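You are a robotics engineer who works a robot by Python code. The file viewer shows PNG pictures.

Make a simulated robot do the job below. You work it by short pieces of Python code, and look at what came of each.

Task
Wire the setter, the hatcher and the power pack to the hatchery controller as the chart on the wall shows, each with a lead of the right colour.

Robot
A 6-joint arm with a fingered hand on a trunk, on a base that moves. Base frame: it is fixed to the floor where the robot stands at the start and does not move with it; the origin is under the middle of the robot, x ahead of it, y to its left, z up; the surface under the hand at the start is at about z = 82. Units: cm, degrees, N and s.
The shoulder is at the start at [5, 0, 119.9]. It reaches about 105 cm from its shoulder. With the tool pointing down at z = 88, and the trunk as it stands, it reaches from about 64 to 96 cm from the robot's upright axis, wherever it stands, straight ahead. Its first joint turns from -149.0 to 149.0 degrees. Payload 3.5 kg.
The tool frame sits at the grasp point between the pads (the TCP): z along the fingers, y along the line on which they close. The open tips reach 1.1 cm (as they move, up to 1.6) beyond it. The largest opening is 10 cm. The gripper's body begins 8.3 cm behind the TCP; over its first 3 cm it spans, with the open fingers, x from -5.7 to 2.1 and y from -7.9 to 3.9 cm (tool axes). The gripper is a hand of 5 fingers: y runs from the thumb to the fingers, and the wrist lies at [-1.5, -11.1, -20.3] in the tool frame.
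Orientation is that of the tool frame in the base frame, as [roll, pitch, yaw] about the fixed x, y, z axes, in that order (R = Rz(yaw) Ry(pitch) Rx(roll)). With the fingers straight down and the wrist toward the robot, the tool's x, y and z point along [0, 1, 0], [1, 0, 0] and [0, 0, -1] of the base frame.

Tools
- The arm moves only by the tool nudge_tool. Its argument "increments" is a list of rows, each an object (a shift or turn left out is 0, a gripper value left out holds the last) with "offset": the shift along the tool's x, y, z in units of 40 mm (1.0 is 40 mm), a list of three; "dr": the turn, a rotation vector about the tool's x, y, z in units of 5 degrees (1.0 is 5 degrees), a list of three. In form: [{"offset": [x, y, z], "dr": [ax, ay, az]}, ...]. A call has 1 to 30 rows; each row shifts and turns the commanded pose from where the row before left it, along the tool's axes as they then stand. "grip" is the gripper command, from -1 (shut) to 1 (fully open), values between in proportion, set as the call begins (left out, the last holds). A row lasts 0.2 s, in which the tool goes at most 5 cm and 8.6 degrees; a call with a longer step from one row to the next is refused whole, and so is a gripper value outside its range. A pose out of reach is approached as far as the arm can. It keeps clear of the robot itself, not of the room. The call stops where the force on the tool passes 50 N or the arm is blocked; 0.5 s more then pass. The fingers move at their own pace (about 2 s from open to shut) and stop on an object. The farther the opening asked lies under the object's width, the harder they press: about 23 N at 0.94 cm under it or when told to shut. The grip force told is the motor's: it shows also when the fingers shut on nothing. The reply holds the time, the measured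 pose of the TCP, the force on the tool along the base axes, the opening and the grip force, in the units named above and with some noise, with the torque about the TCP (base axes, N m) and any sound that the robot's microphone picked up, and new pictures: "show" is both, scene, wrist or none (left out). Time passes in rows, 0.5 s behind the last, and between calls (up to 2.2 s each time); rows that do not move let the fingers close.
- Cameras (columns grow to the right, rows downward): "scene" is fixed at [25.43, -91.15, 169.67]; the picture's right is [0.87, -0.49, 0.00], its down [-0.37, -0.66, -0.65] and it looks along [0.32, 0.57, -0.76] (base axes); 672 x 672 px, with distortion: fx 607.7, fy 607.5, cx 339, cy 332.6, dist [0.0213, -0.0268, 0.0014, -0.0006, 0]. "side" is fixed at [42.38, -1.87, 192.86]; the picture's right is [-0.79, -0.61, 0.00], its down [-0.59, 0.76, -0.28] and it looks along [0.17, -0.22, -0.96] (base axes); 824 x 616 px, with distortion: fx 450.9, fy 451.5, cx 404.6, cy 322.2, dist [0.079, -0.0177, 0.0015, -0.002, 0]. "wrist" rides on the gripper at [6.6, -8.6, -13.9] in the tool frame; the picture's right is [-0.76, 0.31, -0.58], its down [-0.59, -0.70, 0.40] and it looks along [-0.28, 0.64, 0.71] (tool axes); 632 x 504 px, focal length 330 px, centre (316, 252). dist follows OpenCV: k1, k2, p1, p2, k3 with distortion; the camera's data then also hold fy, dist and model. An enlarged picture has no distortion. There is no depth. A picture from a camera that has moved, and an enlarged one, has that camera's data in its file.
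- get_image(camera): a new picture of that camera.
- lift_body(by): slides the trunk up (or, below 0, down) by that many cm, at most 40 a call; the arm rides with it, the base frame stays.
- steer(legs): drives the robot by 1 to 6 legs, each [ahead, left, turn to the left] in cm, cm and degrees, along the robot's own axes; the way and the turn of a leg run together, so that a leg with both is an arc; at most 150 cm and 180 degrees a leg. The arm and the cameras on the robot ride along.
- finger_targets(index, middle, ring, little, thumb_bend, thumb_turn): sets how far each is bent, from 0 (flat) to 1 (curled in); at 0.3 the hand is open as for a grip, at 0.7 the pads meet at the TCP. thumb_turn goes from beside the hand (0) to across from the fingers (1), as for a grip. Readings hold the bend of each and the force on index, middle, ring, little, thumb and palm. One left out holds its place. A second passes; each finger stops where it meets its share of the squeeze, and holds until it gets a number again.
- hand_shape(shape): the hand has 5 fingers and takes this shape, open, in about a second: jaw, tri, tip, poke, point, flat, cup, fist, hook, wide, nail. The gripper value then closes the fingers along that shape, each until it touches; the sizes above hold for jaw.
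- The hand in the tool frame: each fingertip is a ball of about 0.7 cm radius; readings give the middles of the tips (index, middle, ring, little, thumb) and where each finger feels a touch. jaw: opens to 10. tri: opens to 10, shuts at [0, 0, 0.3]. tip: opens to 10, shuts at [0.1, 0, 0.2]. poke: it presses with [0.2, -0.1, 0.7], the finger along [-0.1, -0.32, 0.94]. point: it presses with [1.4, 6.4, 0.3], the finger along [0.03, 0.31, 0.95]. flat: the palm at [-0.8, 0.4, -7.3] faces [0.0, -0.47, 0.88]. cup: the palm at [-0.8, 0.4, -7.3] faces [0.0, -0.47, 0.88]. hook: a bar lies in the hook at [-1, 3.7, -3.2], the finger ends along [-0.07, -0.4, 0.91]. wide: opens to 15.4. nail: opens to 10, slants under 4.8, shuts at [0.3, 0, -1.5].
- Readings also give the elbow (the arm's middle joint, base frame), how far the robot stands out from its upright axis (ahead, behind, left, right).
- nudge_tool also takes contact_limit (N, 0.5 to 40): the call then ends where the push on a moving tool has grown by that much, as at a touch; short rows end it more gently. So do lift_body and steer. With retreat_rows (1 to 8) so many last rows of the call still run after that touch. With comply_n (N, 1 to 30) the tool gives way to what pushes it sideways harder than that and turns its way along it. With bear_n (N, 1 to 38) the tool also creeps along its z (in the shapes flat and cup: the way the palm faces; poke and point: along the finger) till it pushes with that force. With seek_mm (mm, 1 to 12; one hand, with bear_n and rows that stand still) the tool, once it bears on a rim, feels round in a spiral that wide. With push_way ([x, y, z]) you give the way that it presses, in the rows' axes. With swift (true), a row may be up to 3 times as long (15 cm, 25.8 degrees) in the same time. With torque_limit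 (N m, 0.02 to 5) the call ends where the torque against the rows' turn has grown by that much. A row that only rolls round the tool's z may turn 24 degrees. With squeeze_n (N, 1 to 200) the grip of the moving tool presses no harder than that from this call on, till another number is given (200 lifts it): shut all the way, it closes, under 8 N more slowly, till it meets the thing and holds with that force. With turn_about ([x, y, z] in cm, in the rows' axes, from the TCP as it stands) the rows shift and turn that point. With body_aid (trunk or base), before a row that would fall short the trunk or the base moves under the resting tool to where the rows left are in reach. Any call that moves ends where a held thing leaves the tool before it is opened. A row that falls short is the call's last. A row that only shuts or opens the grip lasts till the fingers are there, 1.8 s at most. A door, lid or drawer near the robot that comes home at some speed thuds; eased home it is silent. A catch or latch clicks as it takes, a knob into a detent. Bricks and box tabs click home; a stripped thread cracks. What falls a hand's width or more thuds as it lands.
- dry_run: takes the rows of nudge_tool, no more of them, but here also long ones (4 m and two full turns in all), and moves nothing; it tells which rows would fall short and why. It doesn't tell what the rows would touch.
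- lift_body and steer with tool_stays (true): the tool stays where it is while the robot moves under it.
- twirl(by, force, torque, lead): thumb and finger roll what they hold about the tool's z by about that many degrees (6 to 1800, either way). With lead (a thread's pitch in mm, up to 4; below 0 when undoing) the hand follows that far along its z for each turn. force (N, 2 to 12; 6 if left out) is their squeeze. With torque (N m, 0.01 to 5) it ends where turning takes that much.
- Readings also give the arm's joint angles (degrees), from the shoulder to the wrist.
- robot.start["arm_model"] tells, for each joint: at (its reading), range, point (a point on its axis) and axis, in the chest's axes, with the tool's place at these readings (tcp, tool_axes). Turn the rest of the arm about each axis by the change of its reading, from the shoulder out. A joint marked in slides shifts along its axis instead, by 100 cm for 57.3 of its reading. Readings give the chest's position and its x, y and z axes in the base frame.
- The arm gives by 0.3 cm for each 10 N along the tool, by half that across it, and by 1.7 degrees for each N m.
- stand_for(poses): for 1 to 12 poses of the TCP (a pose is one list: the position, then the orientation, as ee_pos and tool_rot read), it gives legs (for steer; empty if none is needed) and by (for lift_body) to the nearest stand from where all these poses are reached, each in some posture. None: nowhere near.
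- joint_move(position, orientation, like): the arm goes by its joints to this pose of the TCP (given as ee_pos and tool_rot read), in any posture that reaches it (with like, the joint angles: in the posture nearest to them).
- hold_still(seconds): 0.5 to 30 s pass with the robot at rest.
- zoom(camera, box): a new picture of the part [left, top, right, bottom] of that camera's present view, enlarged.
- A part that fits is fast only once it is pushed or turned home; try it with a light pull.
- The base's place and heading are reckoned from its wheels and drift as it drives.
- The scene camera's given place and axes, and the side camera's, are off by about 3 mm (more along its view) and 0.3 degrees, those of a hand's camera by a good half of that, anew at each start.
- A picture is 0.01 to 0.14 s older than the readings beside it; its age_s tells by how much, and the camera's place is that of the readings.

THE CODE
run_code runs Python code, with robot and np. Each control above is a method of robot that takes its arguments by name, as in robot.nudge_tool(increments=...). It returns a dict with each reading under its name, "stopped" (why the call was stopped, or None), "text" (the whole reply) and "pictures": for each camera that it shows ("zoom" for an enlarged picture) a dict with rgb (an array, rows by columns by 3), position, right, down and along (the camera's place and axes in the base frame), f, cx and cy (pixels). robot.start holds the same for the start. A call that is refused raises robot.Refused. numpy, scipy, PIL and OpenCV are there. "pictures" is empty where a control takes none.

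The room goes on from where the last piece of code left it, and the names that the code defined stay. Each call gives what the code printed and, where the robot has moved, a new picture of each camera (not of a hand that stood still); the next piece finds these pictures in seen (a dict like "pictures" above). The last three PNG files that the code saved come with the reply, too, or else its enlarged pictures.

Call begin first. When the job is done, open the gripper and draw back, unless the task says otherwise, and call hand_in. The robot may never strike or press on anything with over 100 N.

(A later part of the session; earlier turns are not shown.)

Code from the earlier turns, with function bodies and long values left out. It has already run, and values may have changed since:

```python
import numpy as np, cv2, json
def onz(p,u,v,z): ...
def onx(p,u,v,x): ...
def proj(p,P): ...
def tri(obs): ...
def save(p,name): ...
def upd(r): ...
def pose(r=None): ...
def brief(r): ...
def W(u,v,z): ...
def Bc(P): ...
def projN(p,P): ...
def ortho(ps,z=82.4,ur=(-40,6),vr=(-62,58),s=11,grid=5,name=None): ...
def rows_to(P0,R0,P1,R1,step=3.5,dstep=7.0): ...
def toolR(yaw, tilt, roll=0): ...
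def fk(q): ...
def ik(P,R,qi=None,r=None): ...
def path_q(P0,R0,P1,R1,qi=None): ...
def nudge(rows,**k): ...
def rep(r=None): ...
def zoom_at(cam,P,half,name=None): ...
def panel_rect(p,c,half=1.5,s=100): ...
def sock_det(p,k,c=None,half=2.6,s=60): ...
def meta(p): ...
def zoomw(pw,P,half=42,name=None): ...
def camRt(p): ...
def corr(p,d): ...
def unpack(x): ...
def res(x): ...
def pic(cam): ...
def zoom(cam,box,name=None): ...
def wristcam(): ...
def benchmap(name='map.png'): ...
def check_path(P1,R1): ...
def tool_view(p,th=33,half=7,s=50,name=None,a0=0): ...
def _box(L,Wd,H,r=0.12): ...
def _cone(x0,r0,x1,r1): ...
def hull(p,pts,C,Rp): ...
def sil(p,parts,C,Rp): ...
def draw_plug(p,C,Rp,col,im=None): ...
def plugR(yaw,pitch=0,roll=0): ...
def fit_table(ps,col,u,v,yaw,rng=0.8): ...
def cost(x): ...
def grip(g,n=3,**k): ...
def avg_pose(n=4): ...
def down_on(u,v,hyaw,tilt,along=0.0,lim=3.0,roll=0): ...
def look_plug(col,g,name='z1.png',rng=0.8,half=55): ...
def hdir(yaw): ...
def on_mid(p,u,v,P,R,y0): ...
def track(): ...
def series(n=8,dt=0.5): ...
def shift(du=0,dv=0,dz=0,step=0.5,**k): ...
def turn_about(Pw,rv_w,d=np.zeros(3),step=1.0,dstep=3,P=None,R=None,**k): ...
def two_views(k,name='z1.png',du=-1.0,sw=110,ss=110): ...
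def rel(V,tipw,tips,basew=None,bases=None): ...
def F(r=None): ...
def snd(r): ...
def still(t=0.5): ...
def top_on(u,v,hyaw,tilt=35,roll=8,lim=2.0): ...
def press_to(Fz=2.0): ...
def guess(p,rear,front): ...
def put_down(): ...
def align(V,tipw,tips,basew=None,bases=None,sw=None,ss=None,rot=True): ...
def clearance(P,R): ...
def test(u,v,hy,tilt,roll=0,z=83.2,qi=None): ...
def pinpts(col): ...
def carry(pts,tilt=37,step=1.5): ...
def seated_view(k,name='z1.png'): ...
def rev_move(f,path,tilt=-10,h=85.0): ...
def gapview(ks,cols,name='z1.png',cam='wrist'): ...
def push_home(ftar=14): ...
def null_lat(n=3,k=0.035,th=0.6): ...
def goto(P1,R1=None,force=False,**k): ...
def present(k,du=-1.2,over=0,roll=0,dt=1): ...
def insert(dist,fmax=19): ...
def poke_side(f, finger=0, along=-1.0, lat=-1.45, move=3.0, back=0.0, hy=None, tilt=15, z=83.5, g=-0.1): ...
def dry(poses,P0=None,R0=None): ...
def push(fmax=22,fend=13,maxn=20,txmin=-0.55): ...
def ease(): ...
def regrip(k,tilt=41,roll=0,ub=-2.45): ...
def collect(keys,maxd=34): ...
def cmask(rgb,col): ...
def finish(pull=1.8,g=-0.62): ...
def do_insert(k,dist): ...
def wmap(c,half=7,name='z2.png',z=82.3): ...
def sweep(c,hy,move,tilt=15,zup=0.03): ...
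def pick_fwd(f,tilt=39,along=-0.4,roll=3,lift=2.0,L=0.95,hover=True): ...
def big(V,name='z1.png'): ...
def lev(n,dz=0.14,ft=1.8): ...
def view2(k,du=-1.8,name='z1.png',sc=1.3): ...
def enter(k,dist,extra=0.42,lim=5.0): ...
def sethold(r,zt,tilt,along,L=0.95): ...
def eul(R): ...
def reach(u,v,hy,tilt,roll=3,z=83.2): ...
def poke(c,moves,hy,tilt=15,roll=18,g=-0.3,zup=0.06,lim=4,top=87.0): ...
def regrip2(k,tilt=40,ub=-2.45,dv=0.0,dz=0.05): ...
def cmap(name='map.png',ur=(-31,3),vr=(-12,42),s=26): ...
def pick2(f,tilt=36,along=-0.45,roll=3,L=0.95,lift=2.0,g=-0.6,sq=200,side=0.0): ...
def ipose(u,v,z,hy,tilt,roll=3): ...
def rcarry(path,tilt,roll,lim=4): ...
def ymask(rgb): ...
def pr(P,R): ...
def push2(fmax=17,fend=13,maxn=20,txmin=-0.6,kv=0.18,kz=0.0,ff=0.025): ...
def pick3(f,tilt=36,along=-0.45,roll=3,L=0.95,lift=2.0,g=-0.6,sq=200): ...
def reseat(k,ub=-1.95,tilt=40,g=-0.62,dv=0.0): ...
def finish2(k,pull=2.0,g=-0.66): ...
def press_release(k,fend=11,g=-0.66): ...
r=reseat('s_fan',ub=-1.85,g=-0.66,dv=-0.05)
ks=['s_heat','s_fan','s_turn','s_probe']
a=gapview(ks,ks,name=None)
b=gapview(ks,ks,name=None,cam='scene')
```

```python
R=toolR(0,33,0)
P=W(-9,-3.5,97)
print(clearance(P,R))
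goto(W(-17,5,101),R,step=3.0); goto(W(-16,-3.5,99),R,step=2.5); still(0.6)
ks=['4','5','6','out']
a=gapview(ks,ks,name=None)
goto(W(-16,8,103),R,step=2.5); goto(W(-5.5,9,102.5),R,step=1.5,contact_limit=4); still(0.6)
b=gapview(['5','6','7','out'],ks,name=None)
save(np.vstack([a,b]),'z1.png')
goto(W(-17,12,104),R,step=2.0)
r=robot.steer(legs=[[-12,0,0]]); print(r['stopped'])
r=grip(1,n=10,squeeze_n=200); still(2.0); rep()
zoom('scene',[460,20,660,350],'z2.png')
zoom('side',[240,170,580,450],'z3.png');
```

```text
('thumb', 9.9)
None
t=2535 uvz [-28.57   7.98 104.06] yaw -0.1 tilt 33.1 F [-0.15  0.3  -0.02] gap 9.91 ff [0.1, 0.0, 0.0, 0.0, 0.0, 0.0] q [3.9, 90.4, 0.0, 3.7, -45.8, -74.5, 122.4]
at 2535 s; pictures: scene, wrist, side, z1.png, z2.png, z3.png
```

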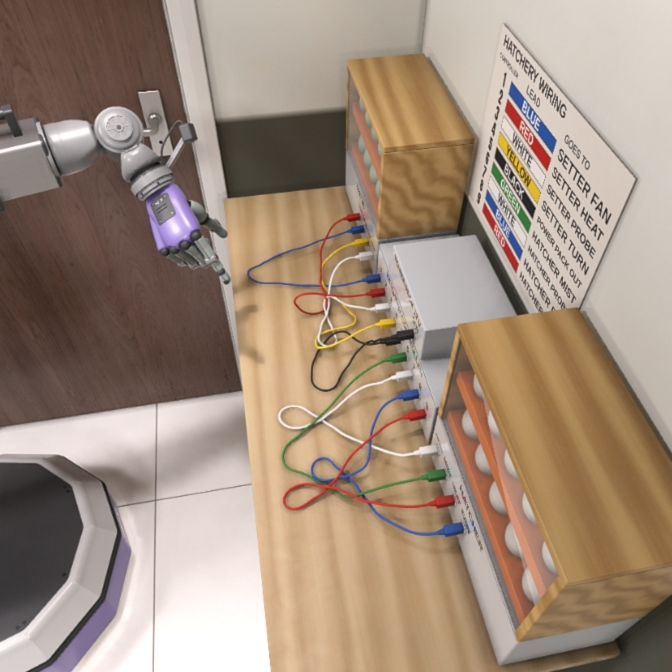

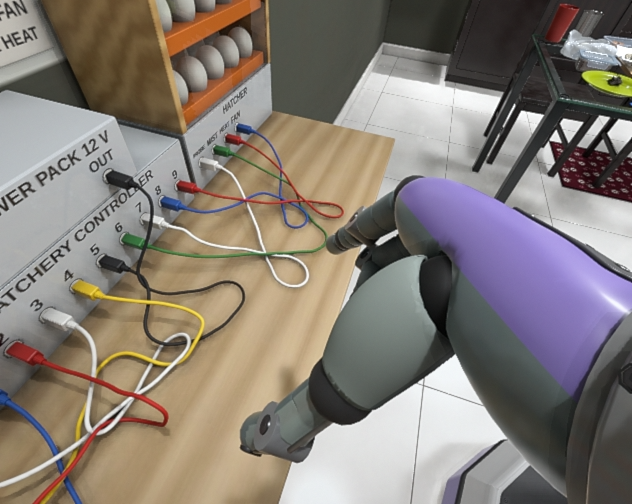

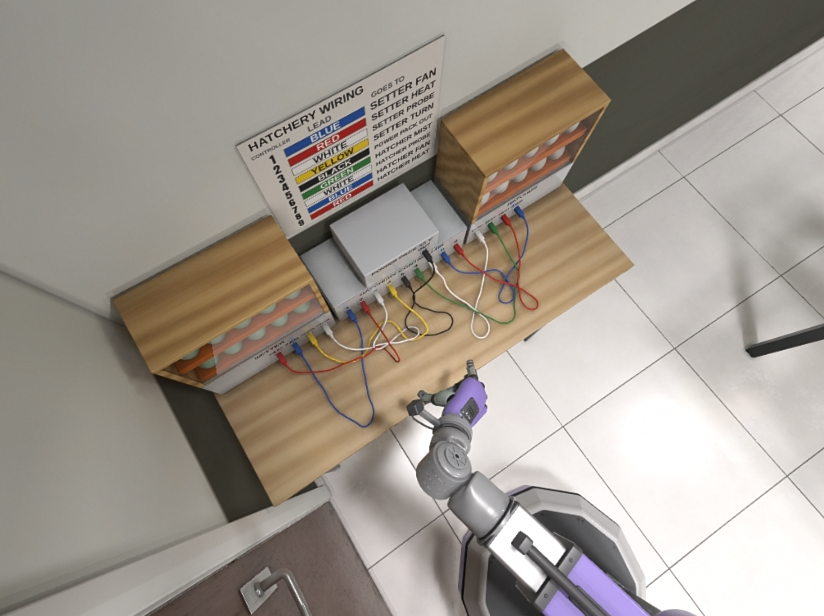

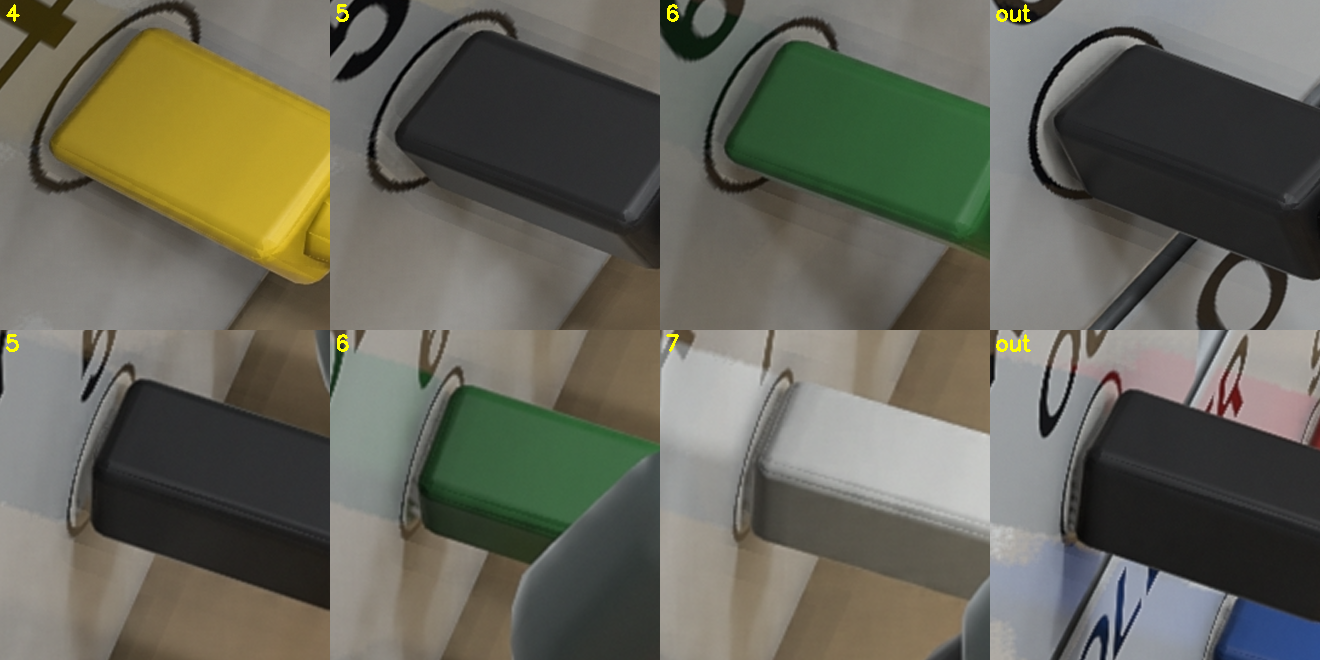

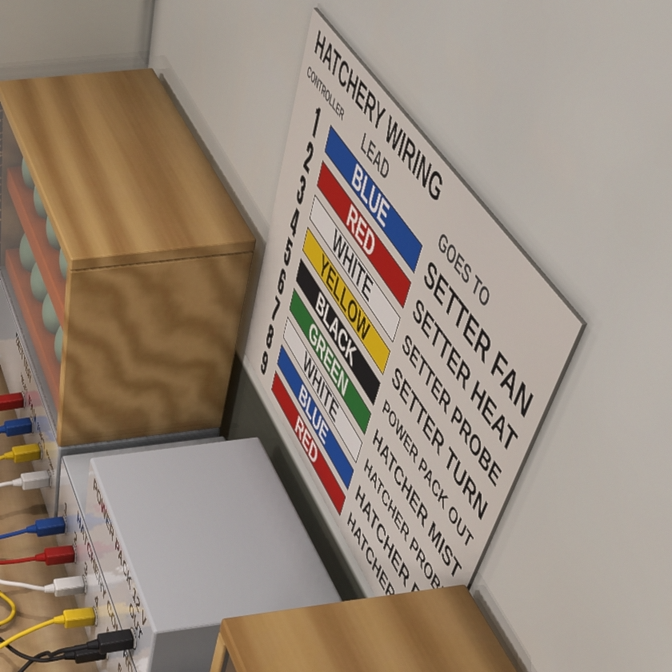

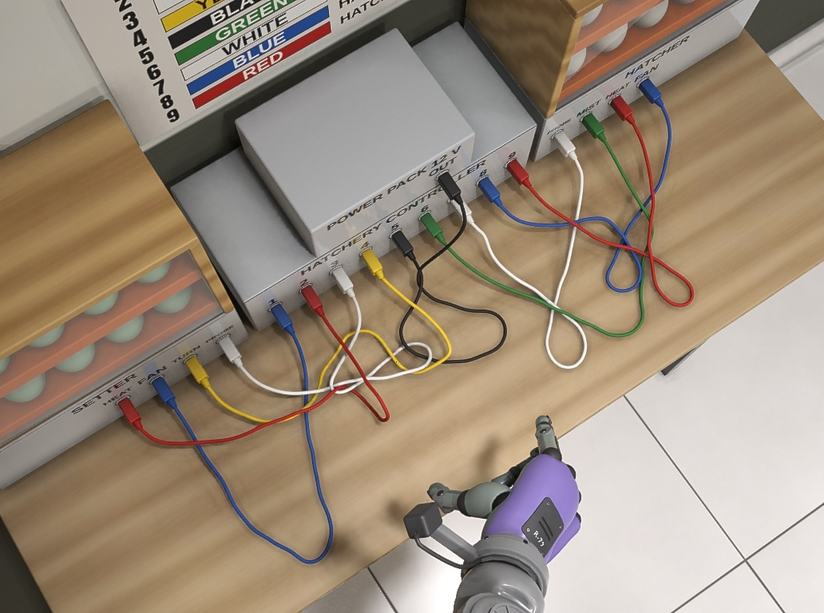

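```python
r=robot.hold_still(seconds=10); print(snd(r))
rows=[]
for ks in (['s_heat','s_fan','s_turn','s_probe','1','2'],['3','4','5','6','7','8'],['9','out','h_probe','h_mist','h_heat','h_fan']):
    rows.append(cv2.resize(gapview(ks,ks,name=None,cam='scene'),None,fx=0.7,fy=0.7,interpolation=cv2.INTER_AREA))
save(np.vstack(rows),'z1.png')
```

```text
[]
at 2545 s; pictures: scene, wrist, side, z1.png
```

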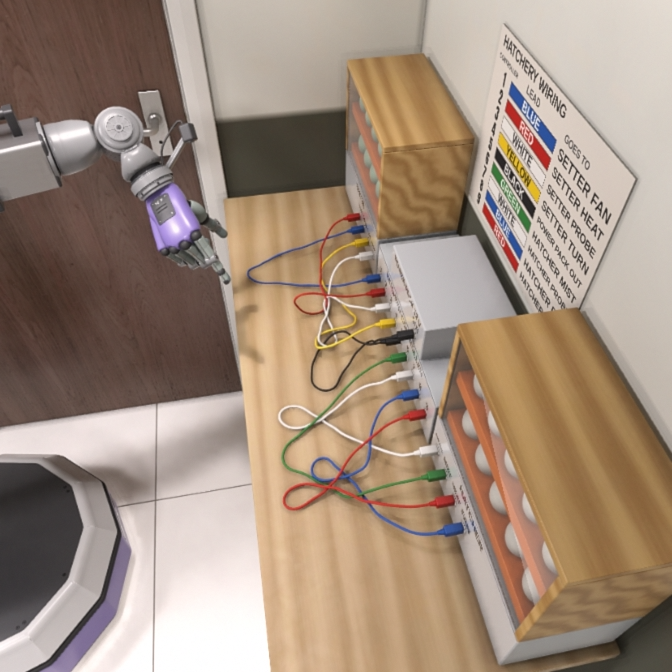

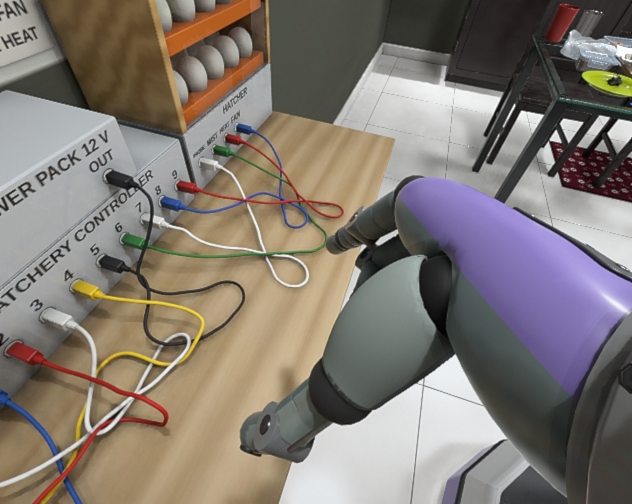

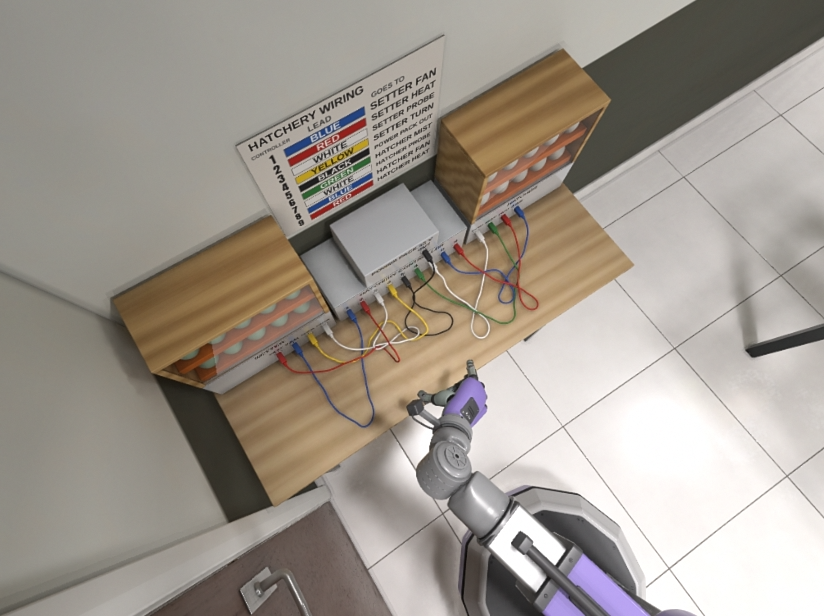

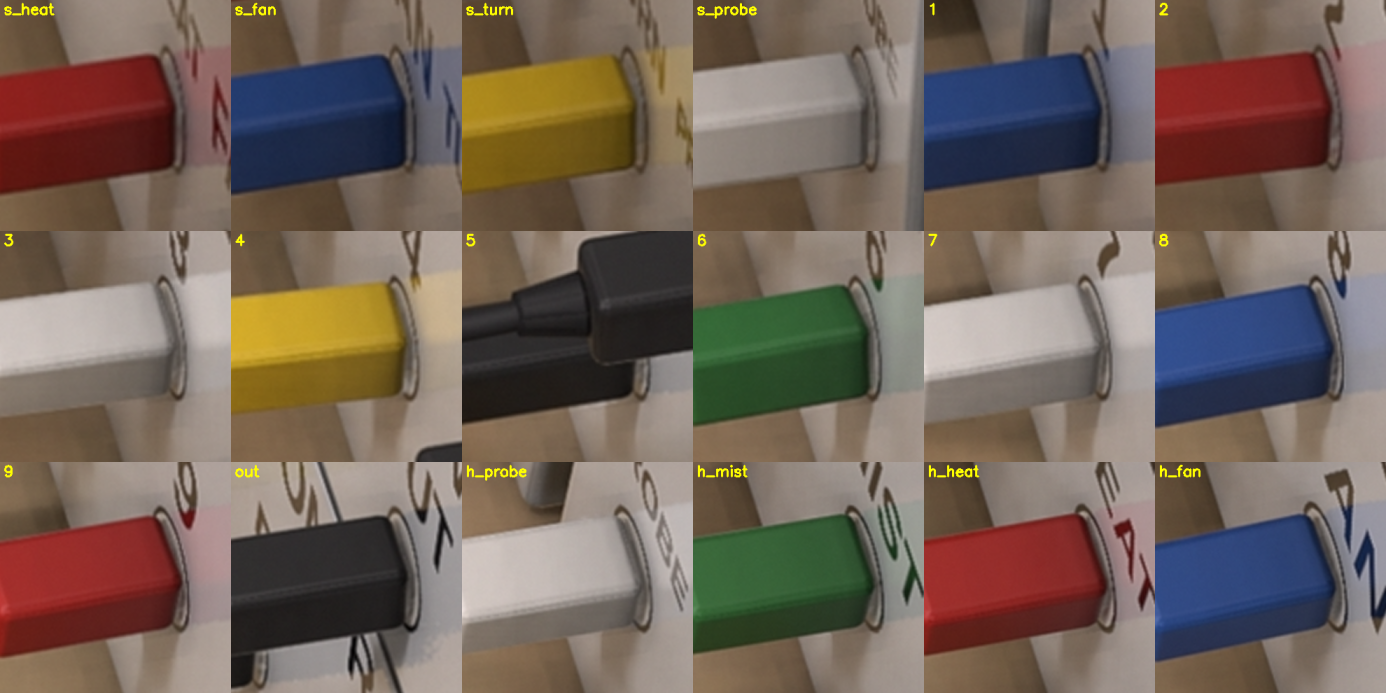

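Request:
hand_in()

```text
Handed in.
```

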